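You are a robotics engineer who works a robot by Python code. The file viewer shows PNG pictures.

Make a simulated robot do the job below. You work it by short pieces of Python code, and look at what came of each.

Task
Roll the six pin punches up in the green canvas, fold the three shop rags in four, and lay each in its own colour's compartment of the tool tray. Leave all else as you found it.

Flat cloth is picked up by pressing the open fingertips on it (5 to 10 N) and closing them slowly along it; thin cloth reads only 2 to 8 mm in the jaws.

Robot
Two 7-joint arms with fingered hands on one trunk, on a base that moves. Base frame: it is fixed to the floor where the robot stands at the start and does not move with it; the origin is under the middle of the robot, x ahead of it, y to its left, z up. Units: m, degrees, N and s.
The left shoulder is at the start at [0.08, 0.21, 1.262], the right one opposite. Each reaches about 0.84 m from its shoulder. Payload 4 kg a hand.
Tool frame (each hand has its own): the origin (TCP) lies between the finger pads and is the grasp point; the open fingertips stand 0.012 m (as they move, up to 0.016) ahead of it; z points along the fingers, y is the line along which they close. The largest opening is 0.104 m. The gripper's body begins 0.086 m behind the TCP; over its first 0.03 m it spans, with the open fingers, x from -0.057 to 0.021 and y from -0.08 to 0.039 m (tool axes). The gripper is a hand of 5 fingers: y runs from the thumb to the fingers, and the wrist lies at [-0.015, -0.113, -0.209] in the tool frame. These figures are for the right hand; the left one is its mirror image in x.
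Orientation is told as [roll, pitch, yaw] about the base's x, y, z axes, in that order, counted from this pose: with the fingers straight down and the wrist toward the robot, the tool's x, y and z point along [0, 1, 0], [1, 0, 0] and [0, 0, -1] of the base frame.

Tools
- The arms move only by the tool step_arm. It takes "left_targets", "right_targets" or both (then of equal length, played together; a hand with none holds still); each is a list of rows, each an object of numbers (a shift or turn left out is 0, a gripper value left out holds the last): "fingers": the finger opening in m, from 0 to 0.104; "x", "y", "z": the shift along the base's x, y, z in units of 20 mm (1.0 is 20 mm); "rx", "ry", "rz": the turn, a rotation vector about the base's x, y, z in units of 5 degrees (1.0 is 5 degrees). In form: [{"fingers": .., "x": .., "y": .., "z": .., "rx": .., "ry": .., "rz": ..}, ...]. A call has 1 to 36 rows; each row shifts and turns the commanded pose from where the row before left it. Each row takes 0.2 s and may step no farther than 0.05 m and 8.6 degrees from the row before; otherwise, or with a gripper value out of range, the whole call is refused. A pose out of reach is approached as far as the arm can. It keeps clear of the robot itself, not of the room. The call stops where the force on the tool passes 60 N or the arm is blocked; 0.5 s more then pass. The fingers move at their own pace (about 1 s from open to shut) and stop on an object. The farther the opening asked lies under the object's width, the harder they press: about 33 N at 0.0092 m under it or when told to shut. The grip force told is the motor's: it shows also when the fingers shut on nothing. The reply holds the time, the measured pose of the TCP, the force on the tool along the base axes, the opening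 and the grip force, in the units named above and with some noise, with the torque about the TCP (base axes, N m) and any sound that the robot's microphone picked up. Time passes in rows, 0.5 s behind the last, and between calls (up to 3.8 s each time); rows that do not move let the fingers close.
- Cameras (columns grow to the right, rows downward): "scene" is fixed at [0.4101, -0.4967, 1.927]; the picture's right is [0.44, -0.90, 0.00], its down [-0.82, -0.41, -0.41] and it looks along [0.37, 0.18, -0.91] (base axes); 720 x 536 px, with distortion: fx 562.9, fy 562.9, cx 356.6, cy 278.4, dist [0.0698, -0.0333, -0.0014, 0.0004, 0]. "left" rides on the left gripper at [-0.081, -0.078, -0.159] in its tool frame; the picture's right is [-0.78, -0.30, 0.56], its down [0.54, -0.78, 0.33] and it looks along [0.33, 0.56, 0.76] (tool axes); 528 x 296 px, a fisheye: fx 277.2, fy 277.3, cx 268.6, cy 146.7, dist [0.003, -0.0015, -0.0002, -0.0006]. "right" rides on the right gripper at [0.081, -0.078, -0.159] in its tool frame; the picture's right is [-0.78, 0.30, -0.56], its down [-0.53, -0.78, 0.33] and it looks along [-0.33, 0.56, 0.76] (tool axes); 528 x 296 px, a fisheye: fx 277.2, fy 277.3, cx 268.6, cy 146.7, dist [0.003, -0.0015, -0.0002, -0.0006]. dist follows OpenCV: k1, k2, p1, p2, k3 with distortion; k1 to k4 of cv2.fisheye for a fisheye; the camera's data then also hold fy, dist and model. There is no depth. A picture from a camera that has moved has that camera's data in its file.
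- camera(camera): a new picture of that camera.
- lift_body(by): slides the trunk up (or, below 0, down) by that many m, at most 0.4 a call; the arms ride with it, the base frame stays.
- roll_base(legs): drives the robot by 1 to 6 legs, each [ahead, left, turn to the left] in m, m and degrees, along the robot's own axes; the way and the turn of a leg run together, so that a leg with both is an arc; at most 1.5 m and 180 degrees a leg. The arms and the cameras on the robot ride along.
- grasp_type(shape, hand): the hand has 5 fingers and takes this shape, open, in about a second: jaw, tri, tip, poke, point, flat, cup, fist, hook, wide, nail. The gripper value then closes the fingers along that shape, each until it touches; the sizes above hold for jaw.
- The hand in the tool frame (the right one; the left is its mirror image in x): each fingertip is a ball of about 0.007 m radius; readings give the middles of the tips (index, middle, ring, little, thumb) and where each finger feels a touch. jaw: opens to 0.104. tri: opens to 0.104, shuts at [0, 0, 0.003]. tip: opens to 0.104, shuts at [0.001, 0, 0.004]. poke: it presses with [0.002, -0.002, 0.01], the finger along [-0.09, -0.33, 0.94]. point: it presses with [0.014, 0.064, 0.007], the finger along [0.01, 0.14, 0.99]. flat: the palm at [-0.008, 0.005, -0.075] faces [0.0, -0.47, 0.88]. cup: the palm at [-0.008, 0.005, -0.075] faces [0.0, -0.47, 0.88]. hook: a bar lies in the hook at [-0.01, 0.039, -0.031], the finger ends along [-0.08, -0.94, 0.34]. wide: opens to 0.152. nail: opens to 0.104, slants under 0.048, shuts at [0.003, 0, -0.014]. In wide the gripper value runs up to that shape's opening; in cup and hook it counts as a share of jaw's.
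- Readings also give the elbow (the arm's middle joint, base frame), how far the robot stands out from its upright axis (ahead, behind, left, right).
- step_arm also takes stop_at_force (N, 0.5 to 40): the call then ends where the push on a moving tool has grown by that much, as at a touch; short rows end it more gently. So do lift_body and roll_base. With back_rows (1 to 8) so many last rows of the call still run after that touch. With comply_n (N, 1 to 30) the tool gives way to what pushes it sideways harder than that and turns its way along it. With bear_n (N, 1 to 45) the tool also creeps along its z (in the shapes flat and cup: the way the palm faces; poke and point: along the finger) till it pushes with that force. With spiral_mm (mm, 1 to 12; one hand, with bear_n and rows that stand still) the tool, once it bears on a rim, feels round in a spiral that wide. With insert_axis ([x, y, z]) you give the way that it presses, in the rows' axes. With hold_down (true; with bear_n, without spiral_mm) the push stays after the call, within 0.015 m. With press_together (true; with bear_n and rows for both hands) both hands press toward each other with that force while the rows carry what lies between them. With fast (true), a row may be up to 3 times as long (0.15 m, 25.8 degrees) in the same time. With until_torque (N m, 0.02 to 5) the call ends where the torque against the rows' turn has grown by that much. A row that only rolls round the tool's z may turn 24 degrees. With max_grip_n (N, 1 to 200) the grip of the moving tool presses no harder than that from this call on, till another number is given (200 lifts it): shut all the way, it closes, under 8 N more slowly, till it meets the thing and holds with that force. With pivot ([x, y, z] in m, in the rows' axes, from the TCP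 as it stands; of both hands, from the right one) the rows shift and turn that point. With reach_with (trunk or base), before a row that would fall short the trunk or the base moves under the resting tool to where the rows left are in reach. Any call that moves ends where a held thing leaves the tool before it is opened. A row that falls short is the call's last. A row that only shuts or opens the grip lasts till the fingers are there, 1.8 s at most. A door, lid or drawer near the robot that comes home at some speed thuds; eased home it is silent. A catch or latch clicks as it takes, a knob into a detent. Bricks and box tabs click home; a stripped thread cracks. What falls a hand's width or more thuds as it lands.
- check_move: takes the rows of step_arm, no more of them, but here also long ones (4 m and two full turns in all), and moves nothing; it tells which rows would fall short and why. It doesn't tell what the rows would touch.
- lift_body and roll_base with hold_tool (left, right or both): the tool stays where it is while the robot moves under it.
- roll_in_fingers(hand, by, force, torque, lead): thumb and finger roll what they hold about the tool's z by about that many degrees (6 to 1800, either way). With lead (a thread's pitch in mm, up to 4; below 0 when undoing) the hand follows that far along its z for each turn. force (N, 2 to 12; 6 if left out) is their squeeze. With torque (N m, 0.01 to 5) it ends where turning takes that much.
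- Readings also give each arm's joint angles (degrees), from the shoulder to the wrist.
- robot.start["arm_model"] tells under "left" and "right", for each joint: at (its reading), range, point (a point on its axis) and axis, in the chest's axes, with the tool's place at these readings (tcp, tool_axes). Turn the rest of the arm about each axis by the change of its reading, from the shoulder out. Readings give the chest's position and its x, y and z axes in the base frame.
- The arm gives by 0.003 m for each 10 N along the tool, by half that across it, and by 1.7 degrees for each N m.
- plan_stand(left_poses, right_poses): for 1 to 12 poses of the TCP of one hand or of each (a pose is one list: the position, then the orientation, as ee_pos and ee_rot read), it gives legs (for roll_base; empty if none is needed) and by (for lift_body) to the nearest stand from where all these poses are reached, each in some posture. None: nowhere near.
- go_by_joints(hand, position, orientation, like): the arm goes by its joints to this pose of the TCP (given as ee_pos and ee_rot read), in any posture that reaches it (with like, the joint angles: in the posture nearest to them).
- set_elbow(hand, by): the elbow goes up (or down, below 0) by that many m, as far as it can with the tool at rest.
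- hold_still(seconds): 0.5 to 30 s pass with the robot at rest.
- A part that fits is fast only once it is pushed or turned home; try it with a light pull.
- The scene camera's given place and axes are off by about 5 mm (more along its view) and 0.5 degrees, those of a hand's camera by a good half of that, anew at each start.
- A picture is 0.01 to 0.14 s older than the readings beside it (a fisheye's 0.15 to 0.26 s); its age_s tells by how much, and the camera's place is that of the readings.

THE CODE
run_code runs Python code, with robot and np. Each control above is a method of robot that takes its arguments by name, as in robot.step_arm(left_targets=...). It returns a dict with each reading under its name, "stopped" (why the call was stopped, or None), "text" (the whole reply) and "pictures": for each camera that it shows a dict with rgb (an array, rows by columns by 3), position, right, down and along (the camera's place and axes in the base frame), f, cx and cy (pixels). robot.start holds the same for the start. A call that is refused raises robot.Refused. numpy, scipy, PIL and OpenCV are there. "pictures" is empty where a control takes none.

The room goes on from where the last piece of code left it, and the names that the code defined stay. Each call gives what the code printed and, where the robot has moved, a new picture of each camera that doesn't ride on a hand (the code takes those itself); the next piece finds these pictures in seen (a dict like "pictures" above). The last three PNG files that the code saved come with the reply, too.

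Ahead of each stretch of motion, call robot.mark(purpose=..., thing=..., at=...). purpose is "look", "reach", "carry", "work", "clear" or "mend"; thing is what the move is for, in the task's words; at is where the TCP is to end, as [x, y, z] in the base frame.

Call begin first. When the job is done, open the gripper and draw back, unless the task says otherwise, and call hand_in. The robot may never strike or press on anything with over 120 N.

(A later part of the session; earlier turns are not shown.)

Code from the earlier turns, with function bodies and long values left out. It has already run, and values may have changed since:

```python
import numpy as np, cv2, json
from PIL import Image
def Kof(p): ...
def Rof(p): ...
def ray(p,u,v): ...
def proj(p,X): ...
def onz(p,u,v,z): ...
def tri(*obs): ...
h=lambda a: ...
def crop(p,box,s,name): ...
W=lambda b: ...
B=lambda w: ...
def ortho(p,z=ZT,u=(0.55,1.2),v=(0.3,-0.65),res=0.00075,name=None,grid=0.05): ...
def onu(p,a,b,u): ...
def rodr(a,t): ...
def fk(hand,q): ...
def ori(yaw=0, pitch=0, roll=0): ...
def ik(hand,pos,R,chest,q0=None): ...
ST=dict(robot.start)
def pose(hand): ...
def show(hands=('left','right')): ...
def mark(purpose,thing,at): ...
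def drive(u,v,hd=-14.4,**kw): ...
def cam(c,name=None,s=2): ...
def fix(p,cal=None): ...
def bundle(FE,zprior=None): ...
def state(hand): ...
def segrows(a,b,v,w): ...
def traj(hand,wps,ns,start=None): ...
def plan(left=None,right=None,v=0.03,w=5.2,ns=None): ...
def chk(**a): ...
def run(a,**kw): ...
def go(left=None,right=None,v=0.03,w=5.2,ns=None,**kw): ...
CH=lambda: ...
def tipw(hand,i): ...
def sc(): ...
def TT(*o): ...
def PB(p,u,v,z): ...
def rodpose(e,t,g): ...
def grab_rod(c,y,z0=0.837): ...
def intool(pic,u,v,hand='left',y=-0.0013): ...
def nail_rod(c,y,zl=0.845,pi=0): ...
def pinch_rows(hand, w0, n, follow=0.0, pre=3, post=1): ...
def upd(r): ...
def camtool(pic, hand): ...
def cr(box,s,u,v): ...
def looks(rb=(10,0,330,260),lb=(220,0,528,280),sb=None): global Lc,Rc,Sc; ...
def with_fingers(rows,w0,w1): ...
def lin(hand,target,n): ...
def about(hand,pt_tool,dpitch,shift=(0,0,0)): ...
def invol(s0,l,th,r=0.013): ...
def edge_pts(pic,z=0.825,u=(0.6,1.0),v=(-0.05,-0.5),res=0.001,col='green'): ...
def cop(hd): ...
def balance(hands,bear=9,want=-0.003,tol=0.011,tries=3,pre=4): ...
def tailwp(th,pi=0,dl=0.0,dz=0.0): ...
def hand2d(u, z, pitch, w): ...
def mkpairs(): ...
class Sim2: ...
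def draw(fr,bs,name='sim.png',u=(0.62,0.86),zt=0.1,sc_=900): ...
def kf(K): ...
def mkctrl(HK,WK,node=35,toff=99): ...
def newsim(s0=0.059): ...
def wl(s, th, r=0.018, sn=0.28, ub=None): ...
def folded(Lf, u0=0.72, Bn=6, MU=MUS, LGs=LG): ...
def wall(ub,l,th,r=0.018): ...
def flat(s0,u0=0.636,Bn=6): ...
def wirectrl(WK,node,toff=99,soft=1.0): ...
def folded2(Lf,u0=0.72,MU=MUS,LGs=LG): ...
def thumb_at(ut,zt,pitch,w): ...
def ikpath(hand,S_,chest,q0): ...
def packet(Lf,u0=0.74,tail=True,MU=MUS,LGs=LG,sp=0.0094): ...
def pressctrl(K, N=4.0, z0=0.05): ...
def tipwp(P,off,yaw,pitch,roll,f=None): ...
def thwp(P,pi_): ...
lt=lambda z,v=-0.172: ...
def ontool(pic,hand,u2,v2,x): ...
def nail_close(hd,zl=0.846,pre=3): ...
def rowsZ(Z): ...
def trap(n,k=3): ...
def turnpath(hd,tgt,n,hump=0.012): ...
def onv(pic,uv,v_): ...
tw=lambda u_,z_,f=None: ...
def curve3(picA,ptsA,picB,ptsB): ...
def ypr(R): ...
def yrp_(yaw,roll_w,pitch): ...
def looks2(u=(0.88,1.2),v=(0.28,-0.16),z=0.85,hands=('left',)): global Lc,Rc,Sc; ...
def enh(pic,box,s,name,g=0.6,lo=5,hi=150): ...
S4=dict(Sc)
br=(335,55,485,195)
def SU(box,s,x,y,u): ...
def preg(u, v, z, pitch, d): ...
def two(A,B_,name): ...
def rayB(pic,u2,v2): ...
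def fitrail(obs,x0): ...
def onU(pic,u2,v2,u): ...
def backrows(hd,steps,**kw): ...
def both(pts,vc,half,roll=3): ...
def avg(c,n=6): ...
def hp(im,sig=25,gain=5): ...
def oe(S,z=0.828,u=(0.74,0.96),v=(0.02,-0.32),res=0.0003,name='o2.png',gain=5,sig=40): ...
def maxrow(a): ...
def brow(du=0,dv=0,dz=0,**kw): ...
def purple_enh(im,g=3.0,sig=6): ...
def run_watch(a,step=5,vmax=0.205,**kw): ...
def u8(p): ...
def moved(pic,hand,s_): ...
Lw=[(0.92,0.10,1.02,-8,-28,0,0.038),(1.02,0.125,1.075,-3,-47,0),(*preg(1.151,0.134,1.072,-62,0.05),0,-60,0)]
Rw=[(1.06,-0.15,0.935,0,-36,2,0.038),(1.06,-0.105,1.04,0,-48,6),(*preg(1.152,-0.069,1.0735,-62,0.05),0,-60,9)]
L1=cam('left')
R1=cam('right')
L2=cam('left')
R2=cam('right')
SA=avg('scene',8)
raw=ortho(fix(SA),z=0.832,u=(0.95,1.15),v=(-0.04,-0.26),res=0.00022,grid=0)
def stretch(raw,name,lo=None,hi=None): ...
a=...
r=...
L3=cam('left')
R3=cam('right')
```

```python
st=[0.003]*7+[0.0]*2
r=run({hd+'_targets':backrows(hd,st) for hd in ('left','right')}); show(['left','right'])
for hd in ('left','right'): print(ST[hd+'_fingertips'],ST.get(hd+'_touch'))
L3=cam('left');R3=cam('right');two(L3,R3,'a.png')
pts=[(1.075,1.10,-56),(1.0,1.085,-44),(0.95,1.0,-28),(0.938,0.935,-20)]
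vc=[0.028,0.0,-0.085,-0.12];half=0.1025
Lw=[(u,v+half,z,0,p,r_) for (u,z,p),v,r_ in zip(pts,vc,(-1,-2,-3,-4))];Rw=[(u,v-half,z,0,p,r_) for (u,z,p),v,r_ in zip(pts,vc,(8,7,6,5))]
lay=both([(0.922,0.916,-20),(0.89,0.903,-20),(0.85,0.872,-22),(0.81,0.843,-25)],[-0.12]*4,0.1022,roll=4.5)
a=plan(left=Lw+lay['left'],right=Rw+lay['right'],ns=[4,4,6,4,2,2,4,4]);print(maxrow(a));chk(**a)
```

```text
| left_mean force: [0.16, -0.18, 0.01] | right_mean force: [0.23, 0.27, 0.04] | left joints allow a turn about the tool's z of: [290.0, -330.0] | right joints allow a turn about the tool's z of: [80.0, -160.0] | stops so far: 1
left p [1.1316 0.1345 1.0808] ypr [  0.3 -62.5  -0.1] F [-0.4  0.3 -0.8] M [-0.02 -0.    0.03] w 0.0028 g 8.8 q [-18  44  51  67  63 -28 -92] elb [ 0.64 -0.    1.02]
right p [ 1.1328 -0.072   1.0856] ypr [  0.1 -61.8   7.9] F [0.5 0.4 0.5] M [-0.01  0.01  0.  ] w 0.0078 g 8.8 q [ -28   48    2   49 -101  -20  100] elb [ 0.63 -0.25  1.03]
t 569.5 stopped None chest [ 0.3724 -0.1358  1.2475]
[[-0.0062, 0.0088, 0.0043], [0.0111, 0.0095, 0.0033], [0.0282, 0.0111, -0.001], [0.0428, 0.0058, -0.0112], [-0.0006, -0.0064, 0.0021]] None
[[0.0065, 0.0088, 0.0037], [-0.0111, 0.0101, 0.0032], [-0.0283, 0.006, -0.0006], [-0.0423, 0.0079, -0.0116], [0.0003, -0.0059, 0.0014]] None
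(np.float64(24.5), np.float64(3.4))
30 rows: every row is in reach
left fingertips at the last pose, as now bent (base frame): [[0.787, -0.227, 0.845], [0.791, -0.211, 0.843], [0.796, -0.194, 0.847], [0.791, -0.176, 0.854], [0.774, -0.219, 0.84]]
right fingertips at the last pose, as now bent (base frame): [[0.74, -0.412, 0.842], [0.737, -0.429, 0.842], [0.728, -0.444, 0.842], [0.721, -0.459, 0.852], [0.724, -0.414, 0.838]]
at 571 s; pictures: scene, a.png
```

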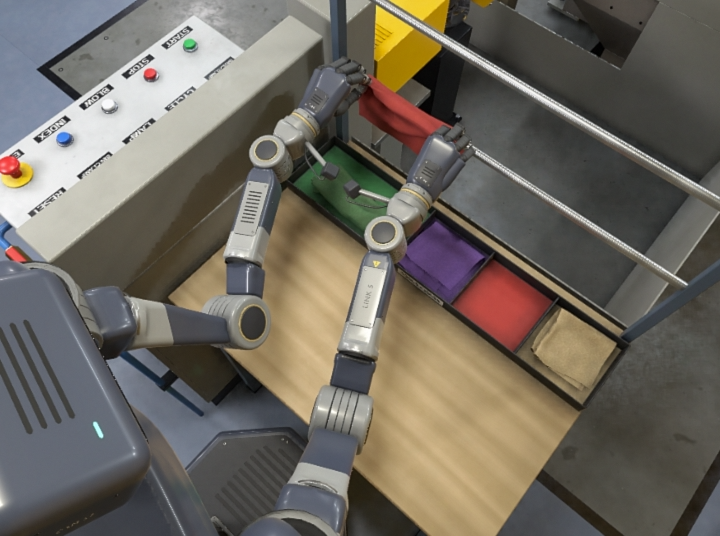

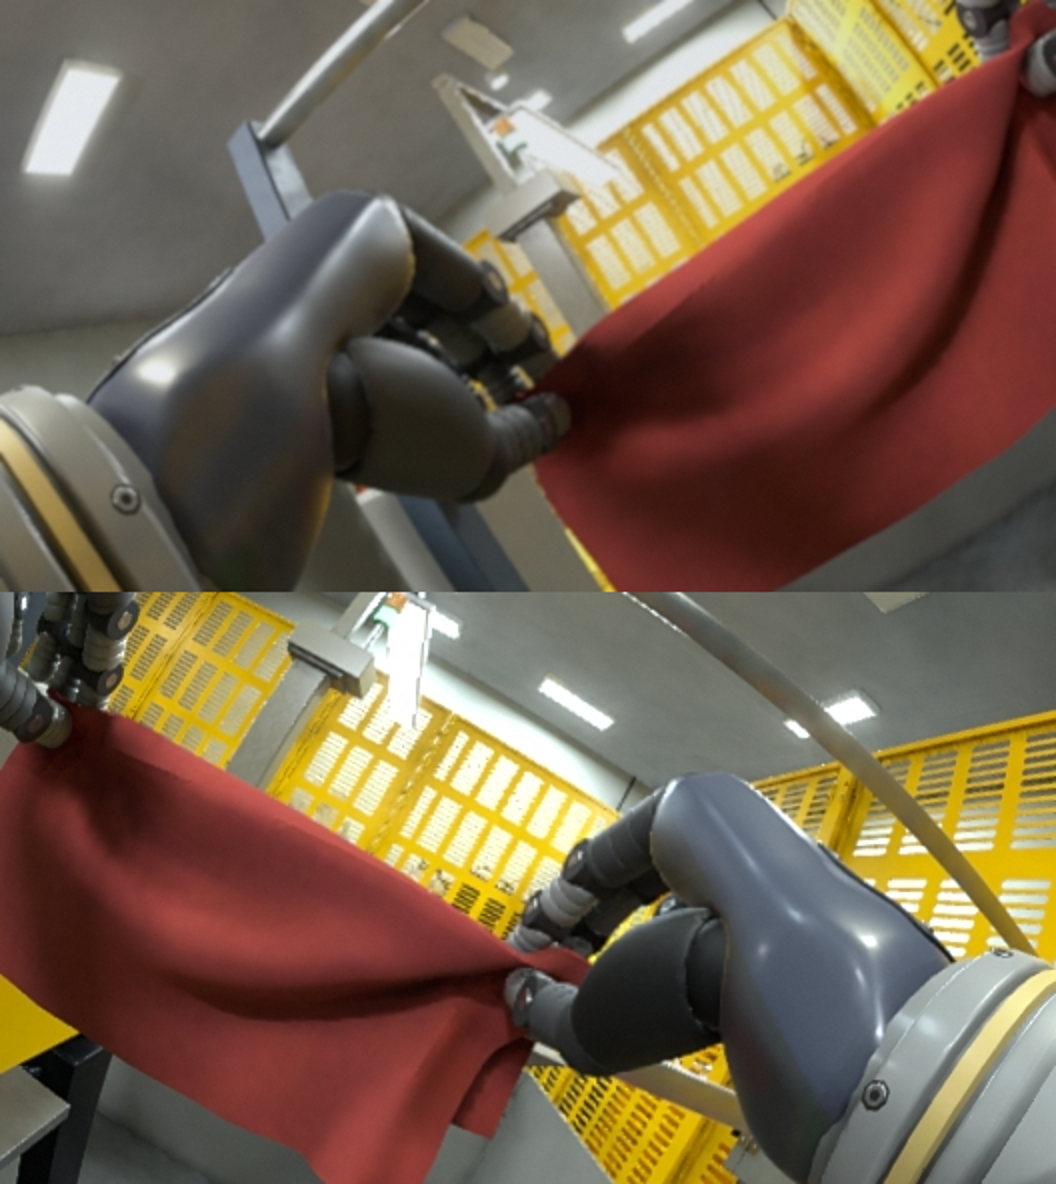

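```python
rows=[dict(fingers=0.0),dict(x=0.0)]
mark('carry','red shop rag',(0.81,-0.12,0.843))
b={k:[dict(x) for x in v_[:3]] for k,v_ in a.items()}
for k in b: b[k]=[dict(fingers=0.0)]+b[k]
r=run(b,max_grip_n=20); show(['left','right'])
for hd in ('left','right'): print(ST[hd+'_fingertips'],ST.get(hd+'_touch'))
L3=cam('left');R3=cam('right');two(L3,R3,'a.png');enh(L3,(210,150,330,250),8,'l.png',g=0.7,hi=160)
```

```text
| left joints allow a turn about the tool's z of: [240.0, -100.0] | right joints allow a turn about the tool's z of: [130.0, 0.0] | stops so far: 1
left p [1.0902 0.1321 1.0982] ypr [ -0.7 -58.1  -0.2] F [ 1.1 -0.6  0.7] M [ 0.01 -0.01 -0.01] w 0.0011 g 20.3 q [-23  42  54  82  42 -35 -70] elb [ 0.62 -0.02  1.02]
right p [ 1.0917 -0.0732  1.0971] ypr [  0.1 -58.3   7.9] F [-0.5  0.1 -0.6] M [0.   0.02 0.01] w 0.0037 g 20.5 q [-38  42  15  64 -73 -20  63] elb [ 0.59 -0.23  1.01]
t 572.9 stopped None chest [ 0.372  -0.1357  1.2475]
[[-0.0049, 0.0091, 0.0046], [0.0105, 0.0072, 0.0035], [0.0284, 0.0071, -0.0014], [0.0431, 0.0046, -0.0121], [-0.0002, -0.005, 0.0018]] None
[[0.0065, 0.0088, 0.0037], [-0.0106, 0.01, 0.0041], [-0.0282, 0.0031, -0.0002], [-0.0425, 0.0049, -0.0122], [0.0001, -0.0047, 0.0011]] None
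at 573 s; pictures: scene, a.png, l.png
```

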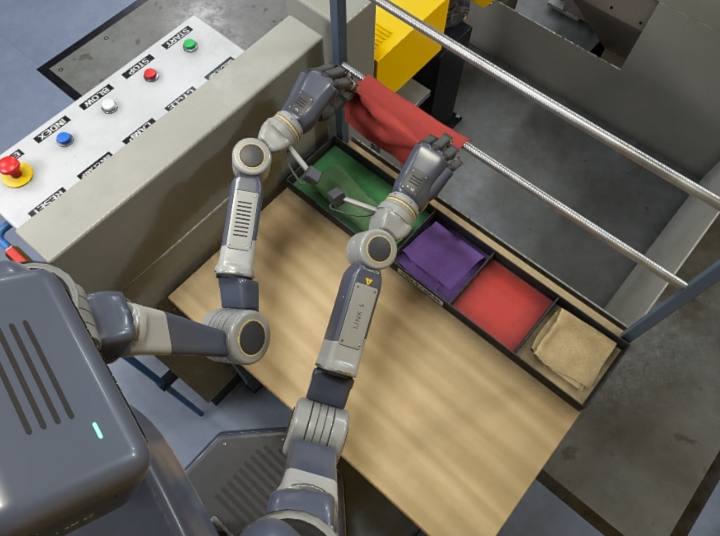

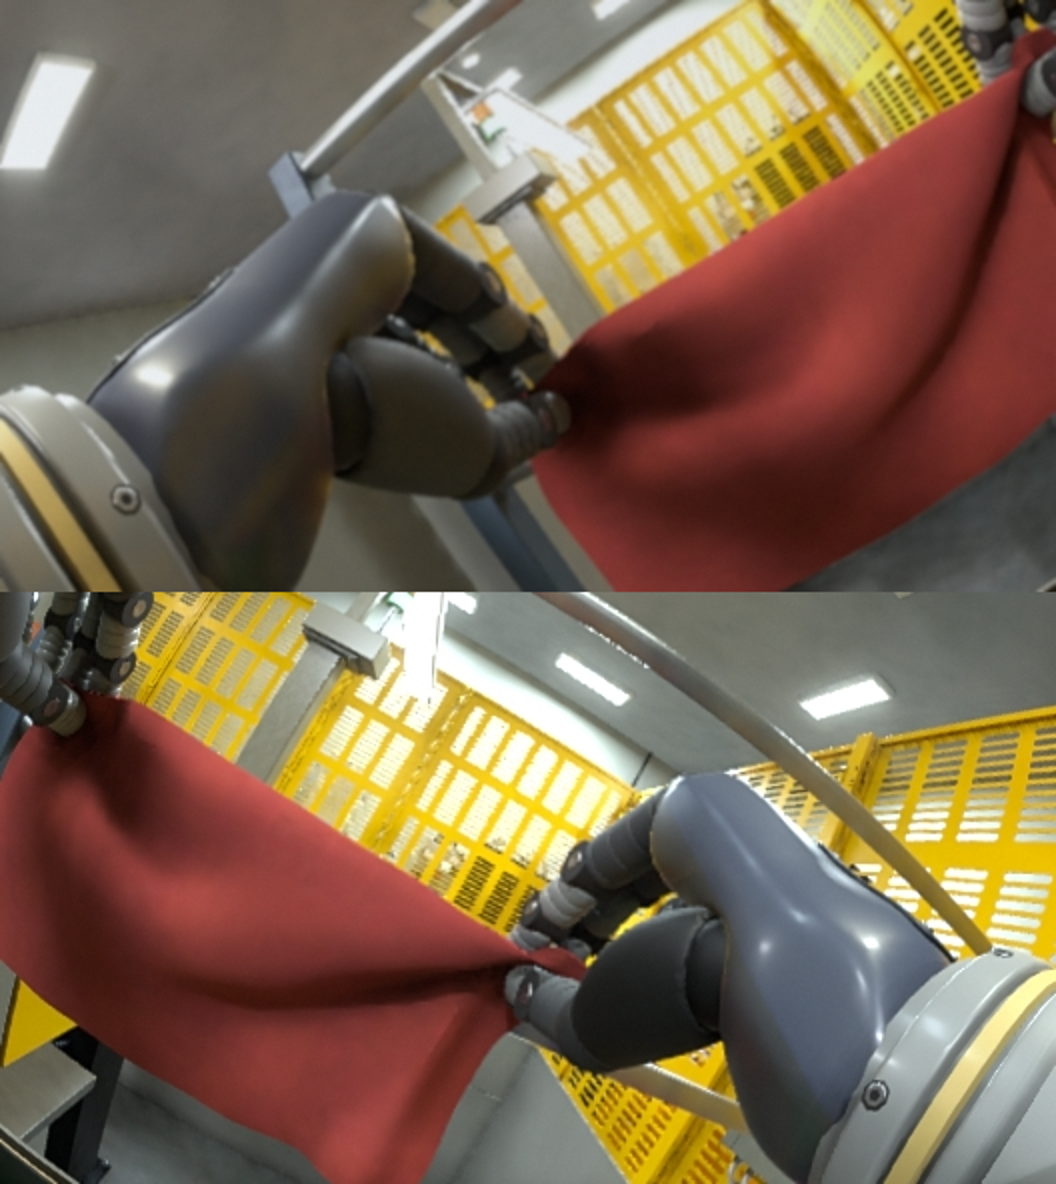

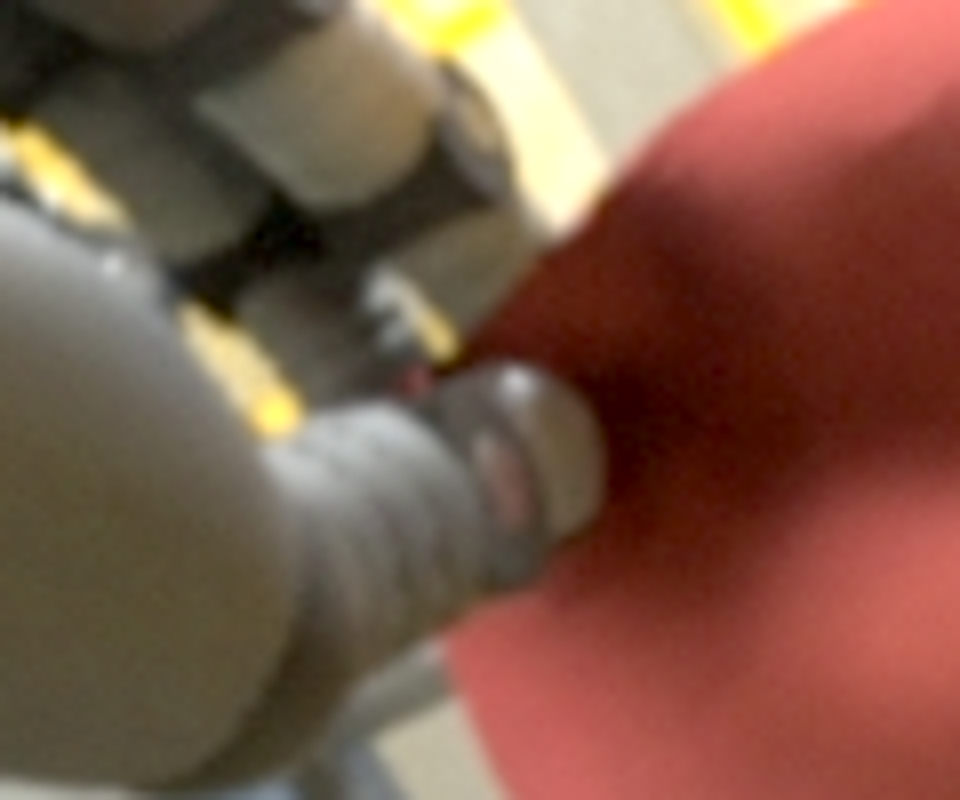

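```python
r=run({k:x[3:14] for k,x in a.items()}); show(['left','right'])
L3=cam('left');R3=cam('right');two(L3,R3,'a.png')
```

```text
| left joints allow a turn about the tool's z of: [220.0, -200.0] | right joints allow a turn about the tool's z of: [180.0, -220.0] | stops so far: 1
left p [0.9483 0.0181 1.0041] ypr [ -0.2 -28.   -3. ] F [-0.4  0.3 -0.3] M [ 0.    0.   -0.01] w 0.0014 g 20.4 q [-60  34  71 108  -5 -57 -27] elb [ 0.51 -0.07  0.99]
right p [ 0.9508 -0.1868  0.9972] ypr [  0.  -28.2   6.1] F [-0.5 -0.2  0.2] M [ 0.01  0.01 -0.01] w 0.0024 g 19.9 q [-36  20  16 101 -19 -56  18] elb [ 0.51 -0.29  0.96]
t 576.6 stopped None chest [ 0.371  -0.1369  1.2451]
at 577 s; pictures: scene, a.png
```

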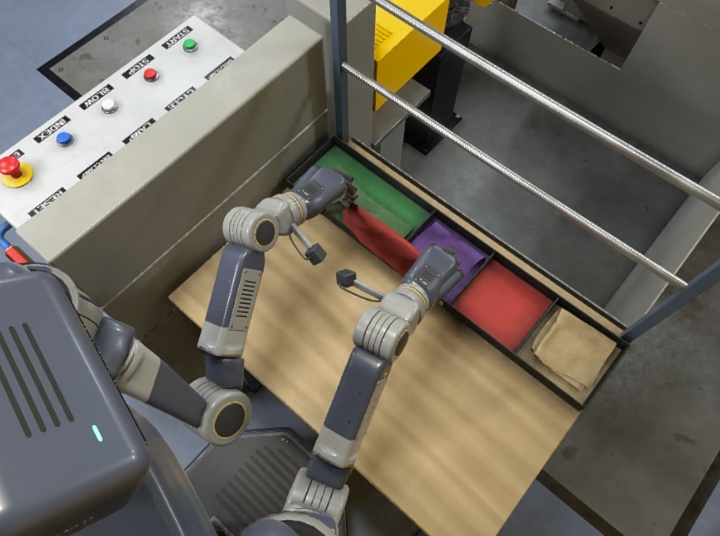

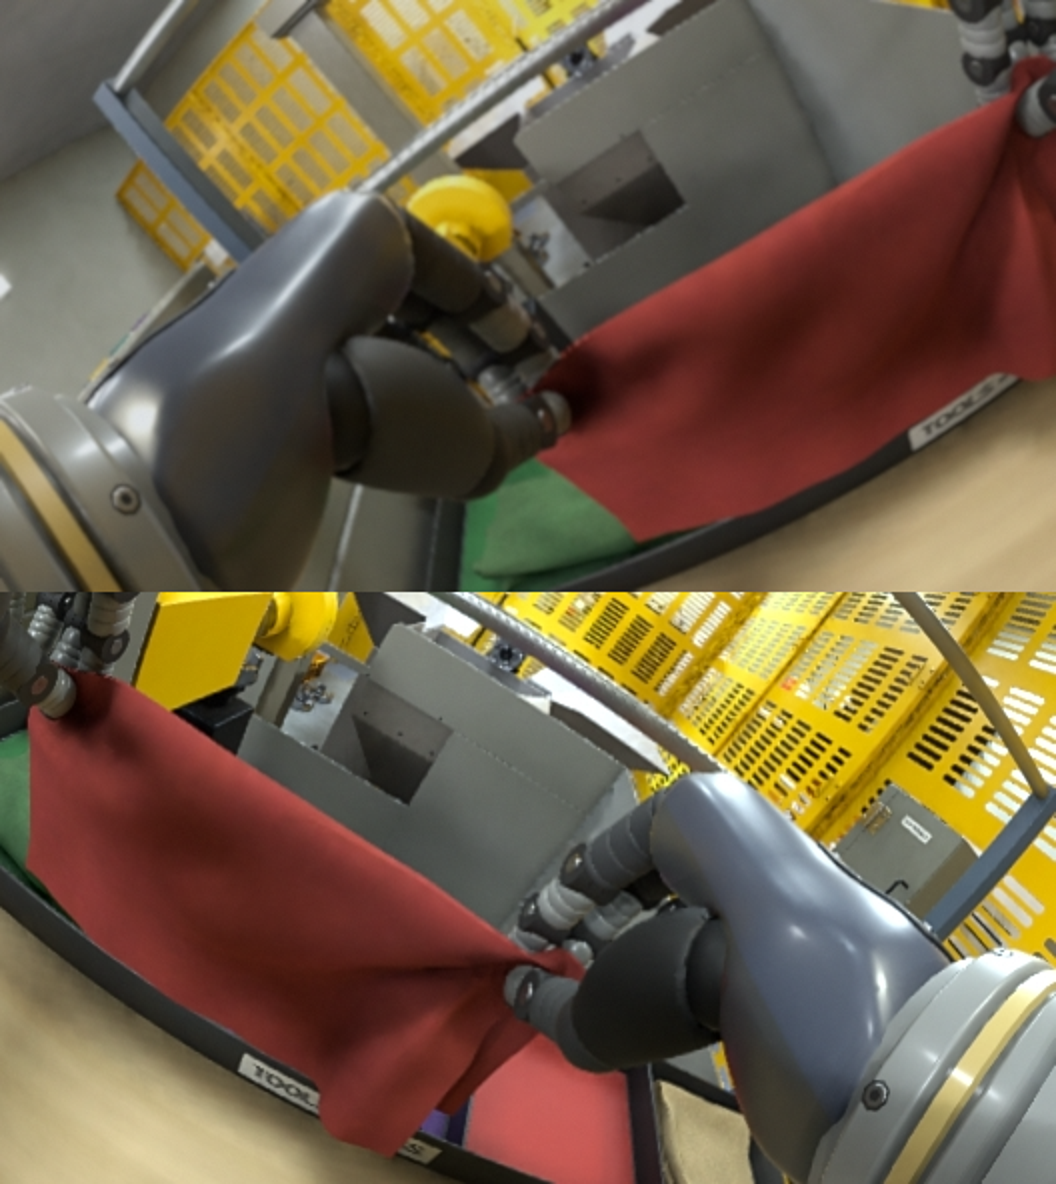

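```python
mark('work','red shop rag: first fold, lay it flat on the bench',(0.81,-0.12,0.843))
r=run({k:x[14:25] for k,x in a.items()}); show(['left'])
if not r['stopped'] and B(ST['left_elbow'])[1]<0.15:
    r=run({k:x[25:] for k,x in a.items()})
show(['left','right'])
Sc=cam('scene');ortho(fix(Sc),z=0.828,u=(0.72,0.98),v=(0.07,-0.31),res=0.0004,name='o2.png',grid=0.02)
L3=cam('left');R3=cam('right');two(L3,R3,'b.png')
```

```text
| left joints allow a turn about the tool's z of: [50.0, -50.0] | right joints allow a turn about the tool's z of: [210.0, -280.0] | stops so far: 1
left p [ 0.8591 -0.0169  0.881 ] ypr [ -0.1 -20.9  -4.5] F [-0.3 -0.7  0.5] M [ 0.01 -0.04  0.02] w 0.0014 g 20.1 q [-106   28  114  109   -2  -42  -23] elb [ 0.39 -0.06  0.98]
t 580.0 stopped None chest [ 0.3692 -0.1364  1.2467]
  | left joints allow a turn about the tool's z of: [90.0, -300.0] | right joints allow a turn about the tool's z of: [270.0, -80.0] | stops so far: 1
left p [ 0.8088 -0.0186  0.8446] ypr [  0.  -25.1  -4.4] F [ 0.9 -0.7  0.1] M [0.01 0.01 0.  ] w 0.0014 g 20.0 q [-107   47  136  109   32  -34  -72] elb [ 0.37 -0.14  1.05]
right p [ 0.8107 -0.2213  0.8423] ypr [  0.1 -25.    4.6] F [ 0.2 -0.4 -0.3] M [ 0.05 -0.02  0.03] w 0.0025 g 19.7 q [-39 -16   7 106 -39 -38  53] elb [ 0.37 -0.41  0.96]
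t 581.5 stopped None chest [ 0.3688 -0.1377  1.2455]
at 582 s; pictures: scene, o2.png, b.png
```

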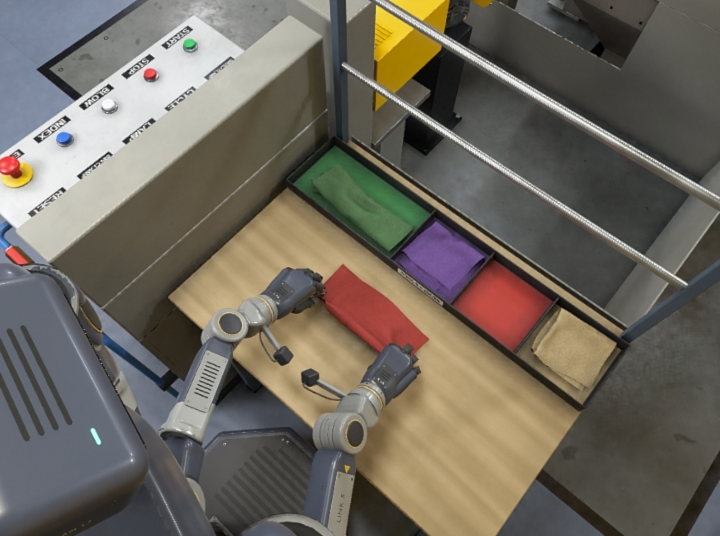

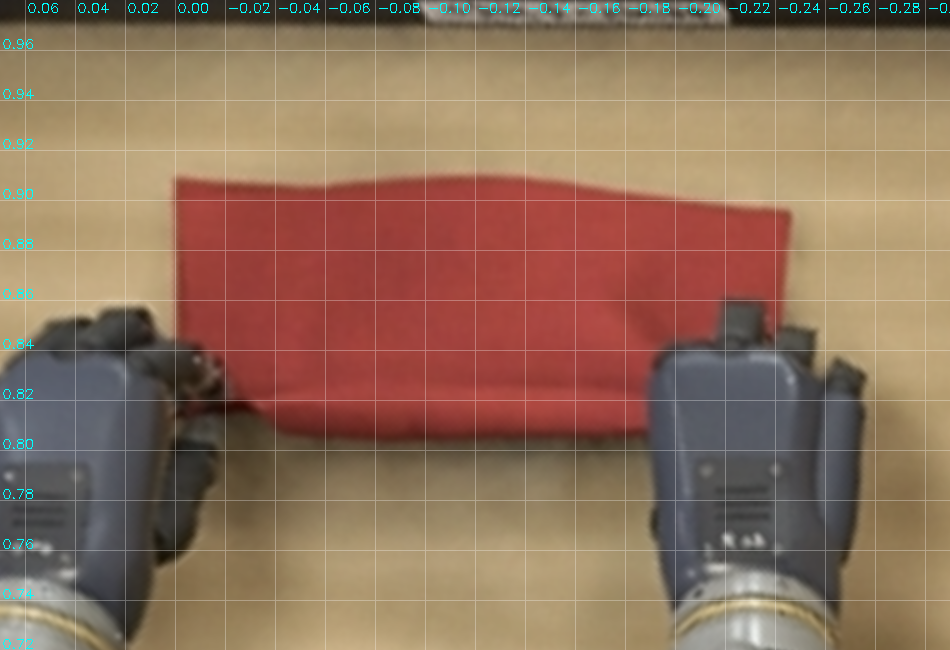

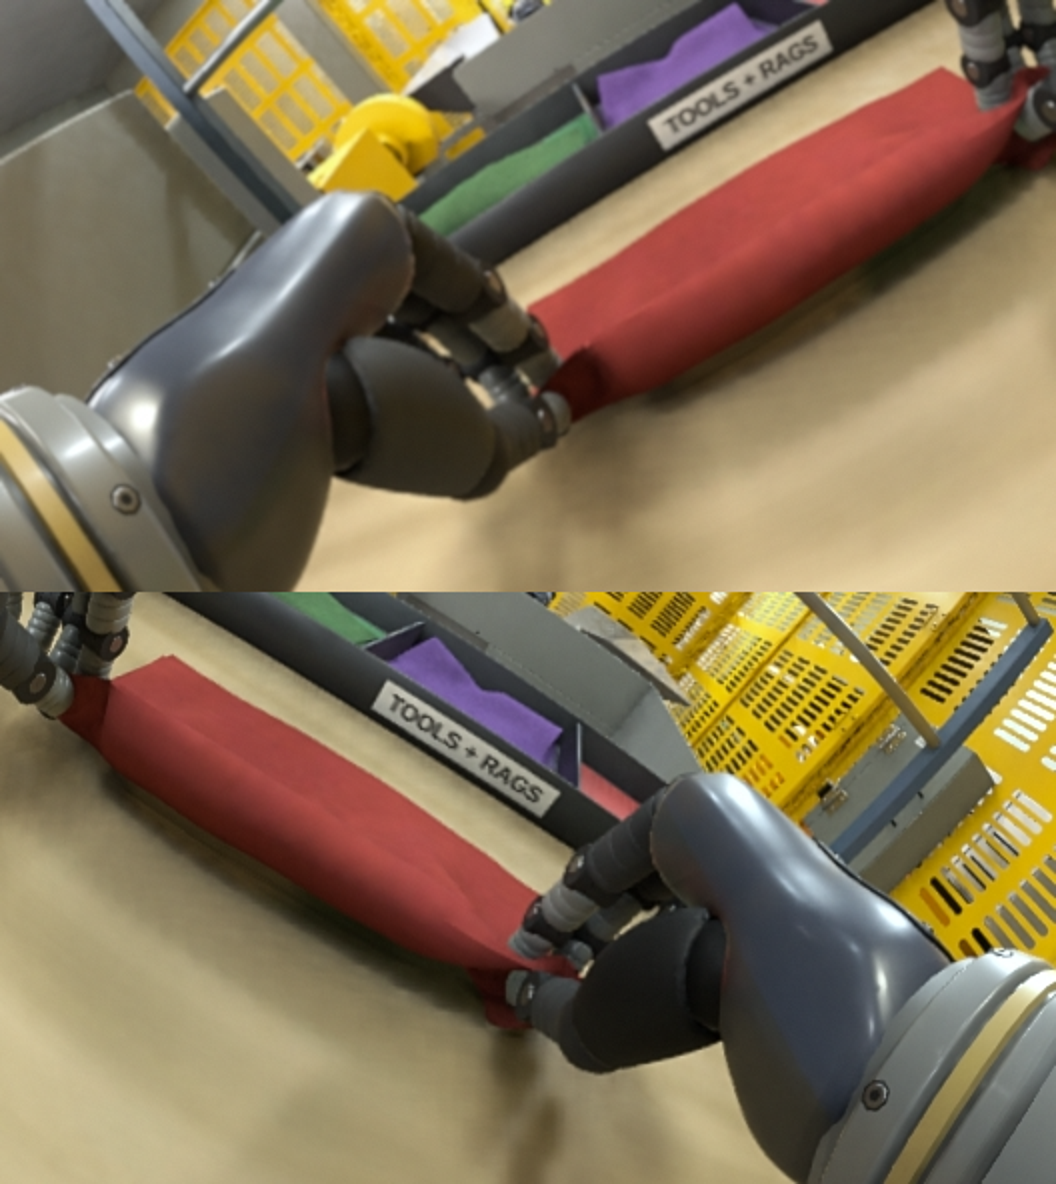

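```python
a=plan(**both([(0.797,0.842,-29)],[-0.12],0.1035,roll=4.5),ns=[3]);chk(**a)
r=run(a); show(['left','right'])
mark('clear','red shop rag',(0.79,-0.12,0.86))
a={}
for hd in ('left','right'):
    rows=[dict(fingers=0.014),dict(fingers=0.026)]+backrows(hd,[0.006,0.012])
    rows[2]['fingers']=0.036
    a[hd+'_targets']=rows
chk(**a)
run(a); show(['left','right'])
Sc=cam('scene');ortho(fix(Sc),z=0.828,u=(0.72,0.98),v=(0.07,-0.31),res=0.0004,name='o2.png',grid=0.02)
L3=cam('left');R3=cam('right');two(L3,R3,'b.png')
```

```text
3 rows: every row is in reach
left fingertips at the last pose, as now bent (base frame): [[0.776, -0.221, 0.842], [0.78, -0.206, 0.841], [0.782, -0.188, 0.844], [0.779, -0.171, 0.851], [0.765, -0.213, 0.837]]
right fingertips at the last pose, as now bent (base frame): [[0.725, -0.412, 0.842], [0.722, -0.428, 0.841], [0.712, -0.442, 0.841], [0.704, -0.457, 0.851], [0.712, -0.413, 0.838]]
  | left joints allow a turn about the tool's z of: [100.0, -300.0] | right joints allow a turn about the tool's z of: [180.0, -60.0] | stops so far: 1
left p [ 0.7969 -0.0154  0.8432] ypr [ -0.1 -28.9  -4.2] F [ 0.  -0.1 -0.2] M [ 0.   -0.01 -0.01] w 0.0014 g 19.8 q [-107   50  143  108   49  -35  -90] elb [ 0.37 -0.15  1.07]
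right p [ 0.7961 -0.224   0.8425] ypr [  0.1 -29.1   4.5] F [-0.2  0.8  0.8] M [ 0.   -0.01  0.  ] w 0.0025 g 20.4 q [-37 -21   3 106 -52 -34  65] elb [ 0.35 -0.42  0.97]
t 582.6 stopped None chest [ 0.3687 -0.1363  1.2476]
4 rows: every row is in reach
left fingertips at the last pose, as now bent (base frame): [[0.768, -0.218, 0.858], [0.772, -0.202, 0.857], [0.773, -0.185, 0.859], [0.771, -0.168, 0.867], [0.757, -0.209, 0.853]]
right fingertips at the last pose, as now bent (base frame): [[0.716, -0.411, 0.858], [0.714, -0.428, 0.857], [0.703, -0.442, 0.857], [0.695, -0.456, 0.866], [0.703, -0.413, 0.854]]
  | left joints allow a turn about the tool's z of: [110.0, -300.0] | right joints allow a turn about the tool's z of: [180.0, -60.0] | stops so far: 1
left p [ 0.7881 -0.015   0.8573] ypr [ -0.  -28.9  -4.3] F [ 0.1 -0.5  0.2] M [-0.   -0.02  0.02] w 0.0365 g 0.0 q [-104   55  144  112   48  -39  -93] elb [ 0.37 -0.17  1.08]
right p [ 0.7875 -0.2255  0.8555] ypr [  0.  -29.1   4.5] F [ 0.1 -0.6 -0.4] M [-0.02 -0.03  0.  ] w 0.0343 g 0.0 q [-37 -23   3 110 -50 -36  63] elb [ 0.34 -0.43  0.98]
t 585.0 stopped None chest [ 0.3692 -0.1371  1.244 ]
at 585 s; pictures: scene, o2.png, b.png
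```

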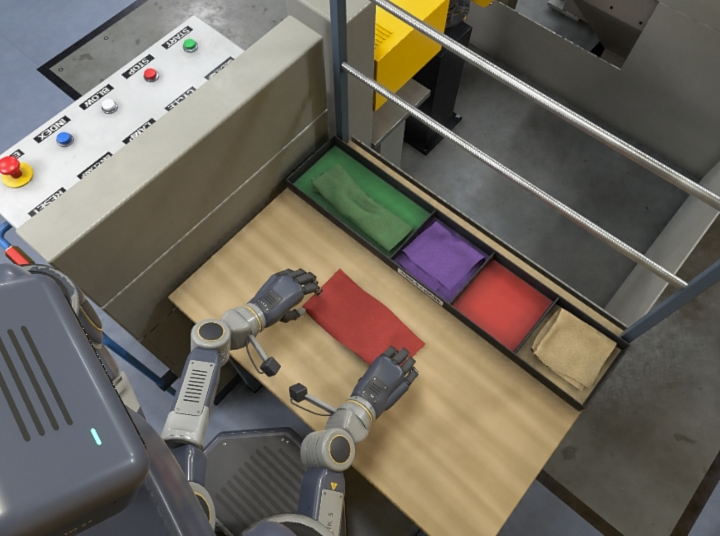

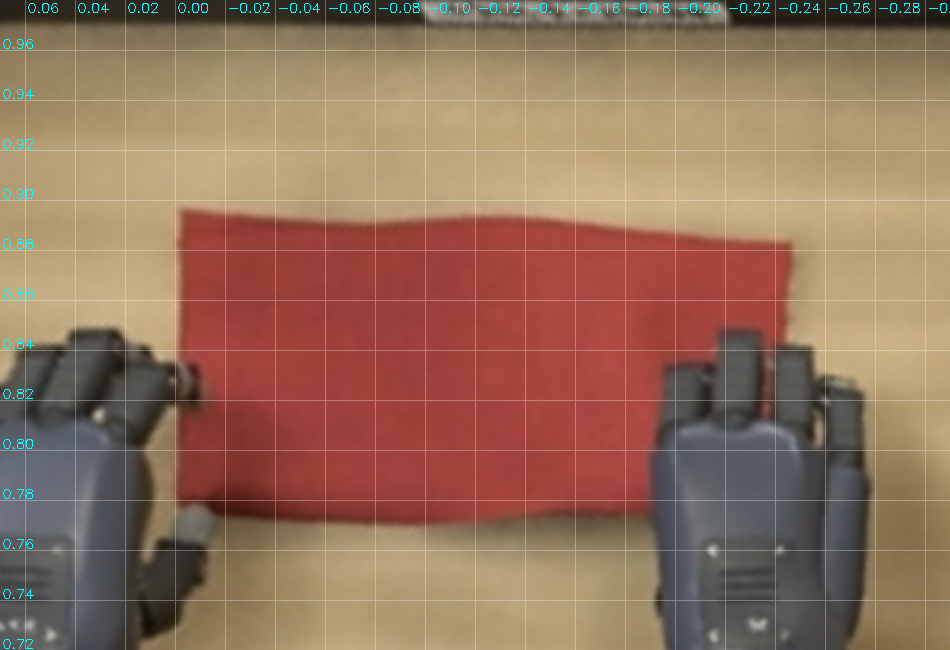

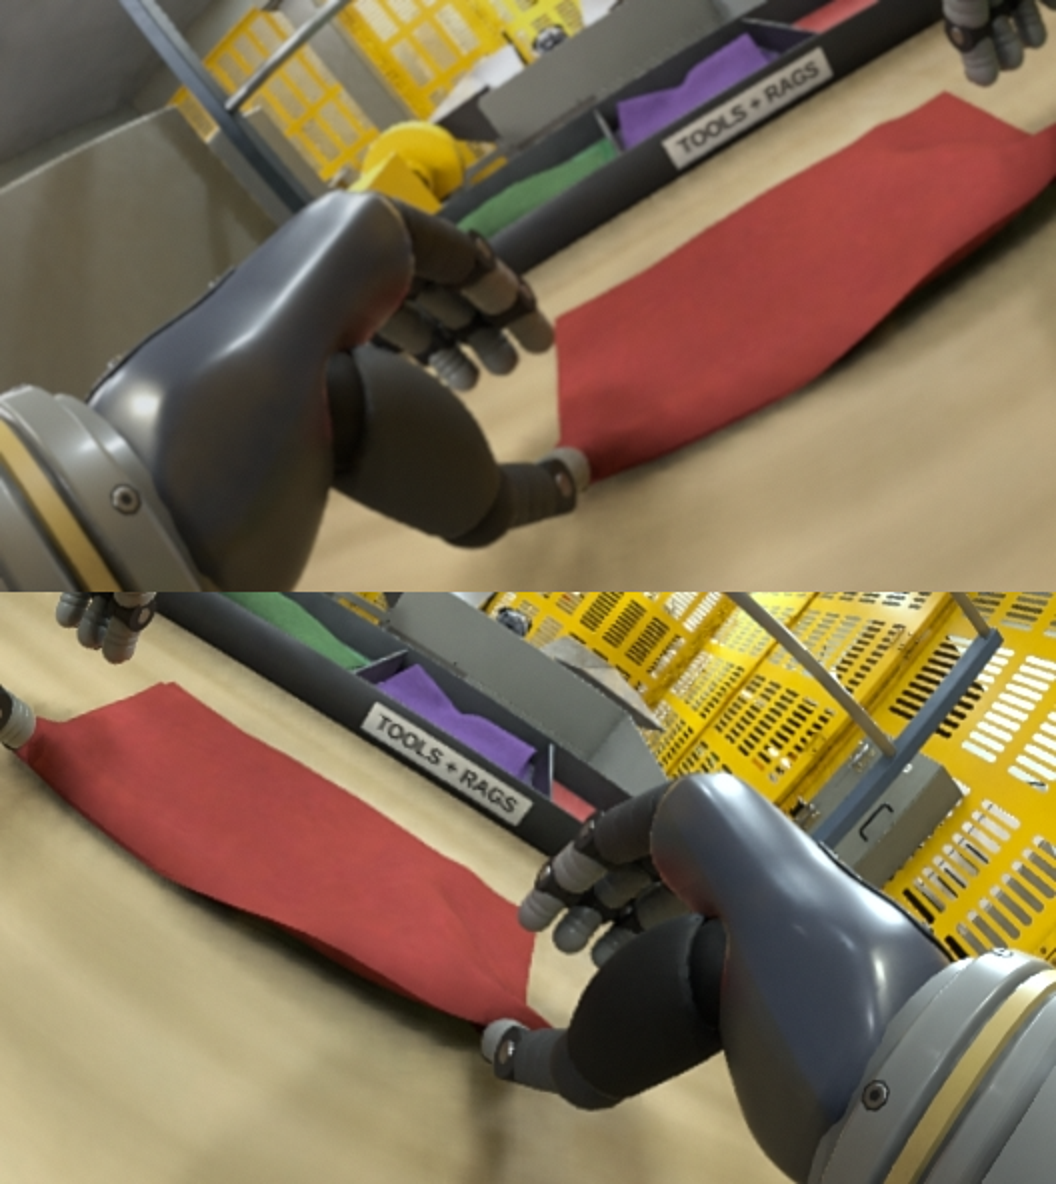

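```python
import inspect
show()
S=avg('scene',6)
Image.fromarray(u8(S)['rgb'] if isinstance(u8(S),dict) else u8(S)).resize((1440,1072),Image.BICUBIC).save('scene.png')
Sf=fix(u8(S)) if isinstance(u8(S),dict) else None
ortho(Sf,0.826,(0.70,1.18),(0.12,-0.58),0.0006,'ortho.png',0.05)
two(cam('left'),cam('right'),'hands.png')
```

```text
left p [ 0.7881 -0.015   0.8573] ypr [ -0.  -28.9  -4.3] F [ 0.1 -0.5  0.2] M [-0.   -0.02  0.02] w 0.0365 g 0.0 q [-104   55  144  112   48  -39  -93] elb [ 0.37 -0.17  1.08]
right p [ 0.7875 -0.2255  0.8555] ypr [  0.  -29.1   4.5] F [ 0.1 -0.6 -0.4] M [-0.02 -0.03  0.  ] w 0.0343 g 0.0 q [-37 -23   3 110 -50 -36  63] elb [ 0.34 -0.43  0.98]
t 585.0 stopped None chest [ 0.3692 -0.1371  1.244 ]
at 585 s; pictures: scene.png, ortho.png, hands.png
```

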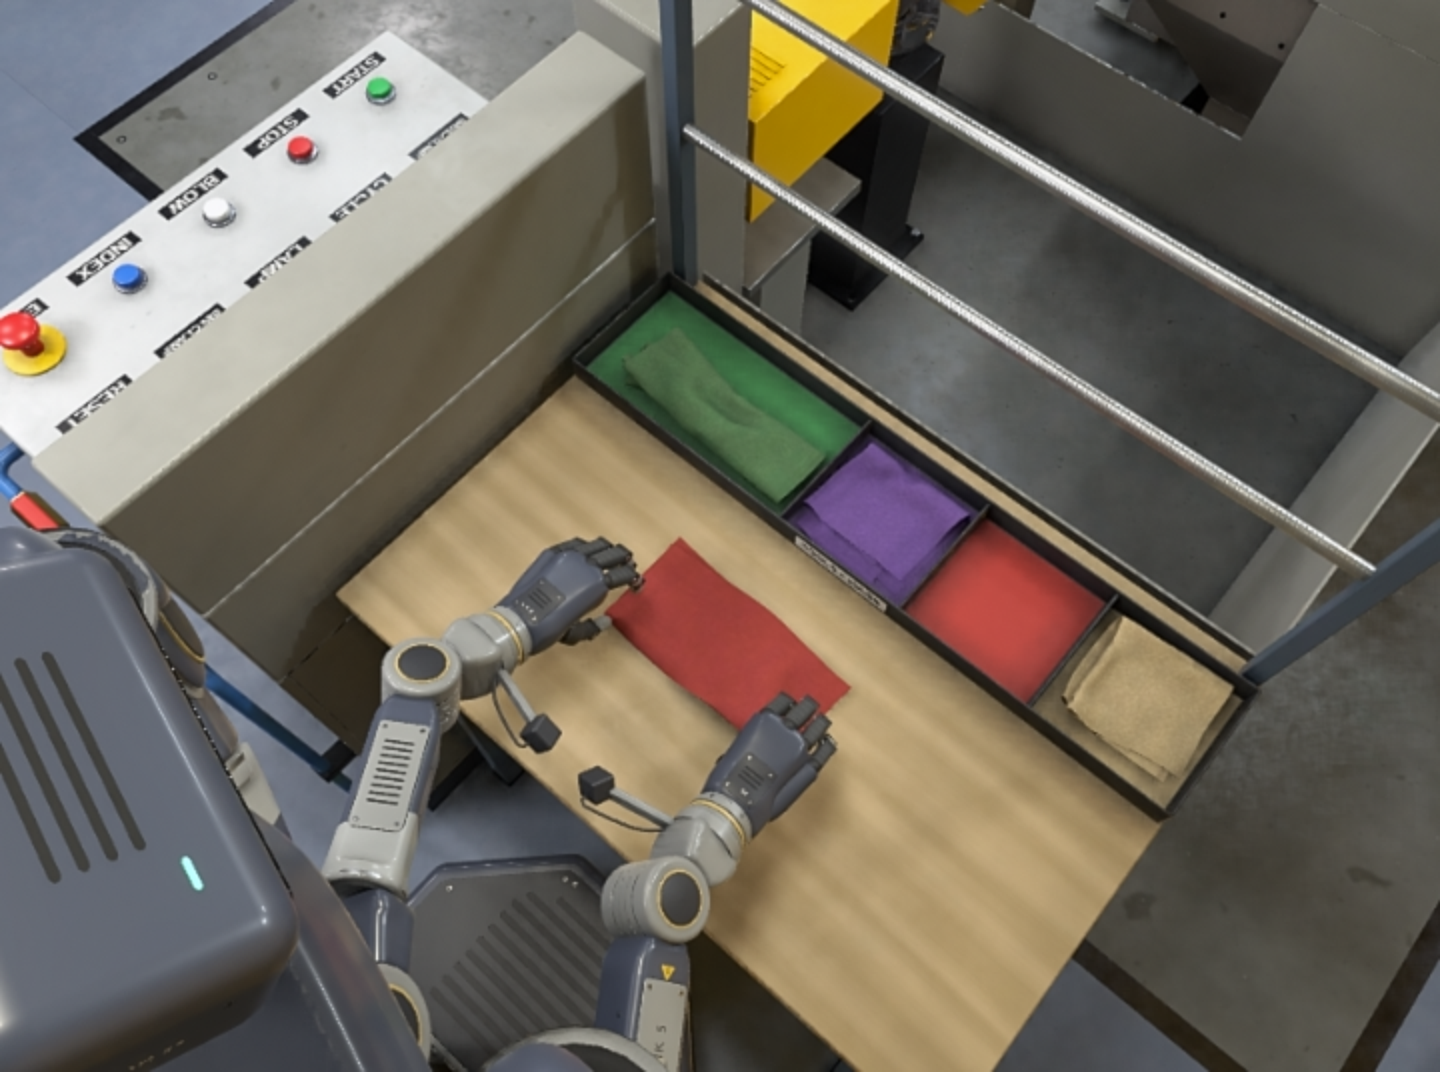

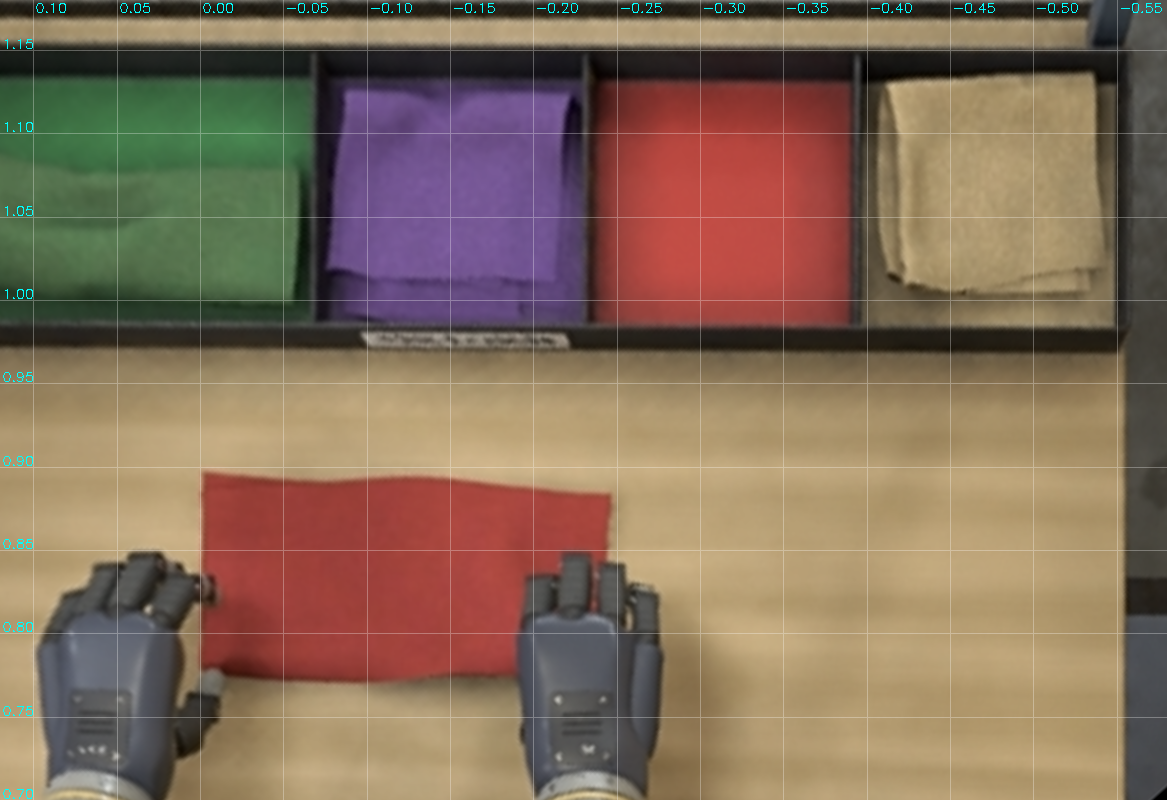

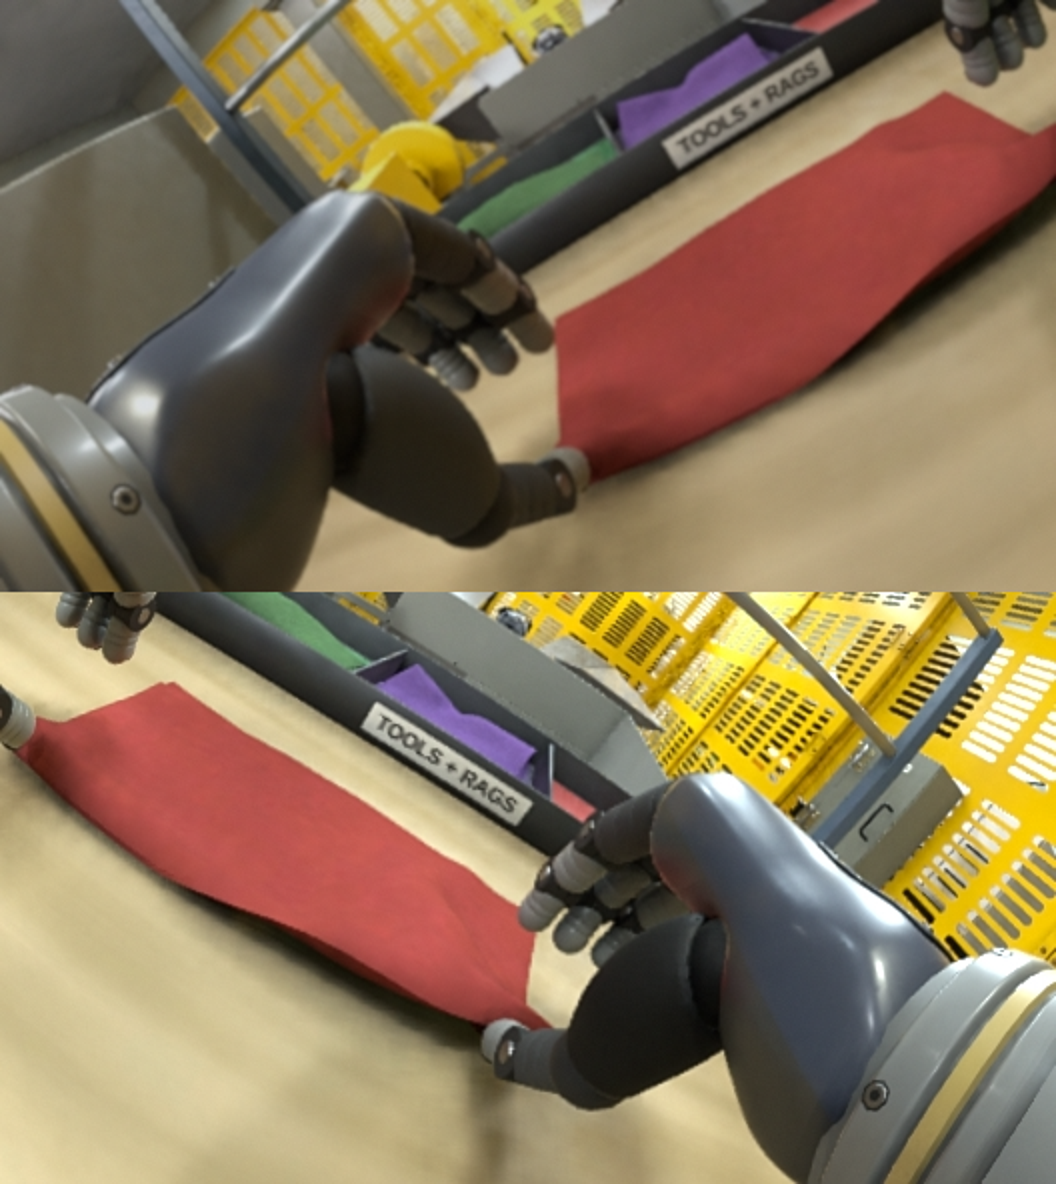

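```python
Rr=avg('right',8);Ll=avg('left',8)
def st(im,lo=2,hi=98):
    g=im[...,0].astype(float);m=(im[...,0]>im[...,1]*1.6)
    a,b=np.percentile(g[m],[lo,hi]);return np.clip((g-a)/(b-a)*200+30,0,255).astype(np.uint8)
a=st(Rr['rgb'][30:240,0:300]);b=st(Ll['rgb'][30:240,228:528])
Image.fromarray(np.concatenate([b,a],0)).resize((1050,1470),Image.BICUBIC).save('c.png')
o=ortho(fix(S),0.826,(0.74,0.93),(0.03,-0.28),0.0003,None,0)
Image.fromarray(st(o)).save('o.png')
a=plan(left=[(0.80,0.01,0.90,0,-25,-4),(0.84,0.05,0.95,-5,-18,-4),(0.87,0.07,0.97,-10,-15,-4)],
       right=[(0.795,-0.21,0.895,15,-20,3,0.07),(0.82,-0.14,0.895,75,-3,0,0.098),(0.825,-0.124,0.865,88,0,0)],ns=[6,10,4])
print(maxrow(a));chk(**a)
```

```text
(np.float64(13.6), np.float64(7.3))
20 rows: every row is in reach
left fingertips at the last pose, as now bent (base frame): [[0.881, -0.164, 0.973], [0.888, -0.149, 0.972], [0.895, -0.133, 0.975], [0.9, -0.119, 0.985], [0.838, -0.138, 0.96]]
right fingertips at the last pose, as now bent (base frame): [[0.769, -0.299, 0.862], [0.786, -0.304, 0.862], [0.802, -0.309, 0.866], [0.816, -0.311, 0.879], [0.761, -0.35, 0.863]]
at 585 s; pictures: scene, c.png, o.png
```

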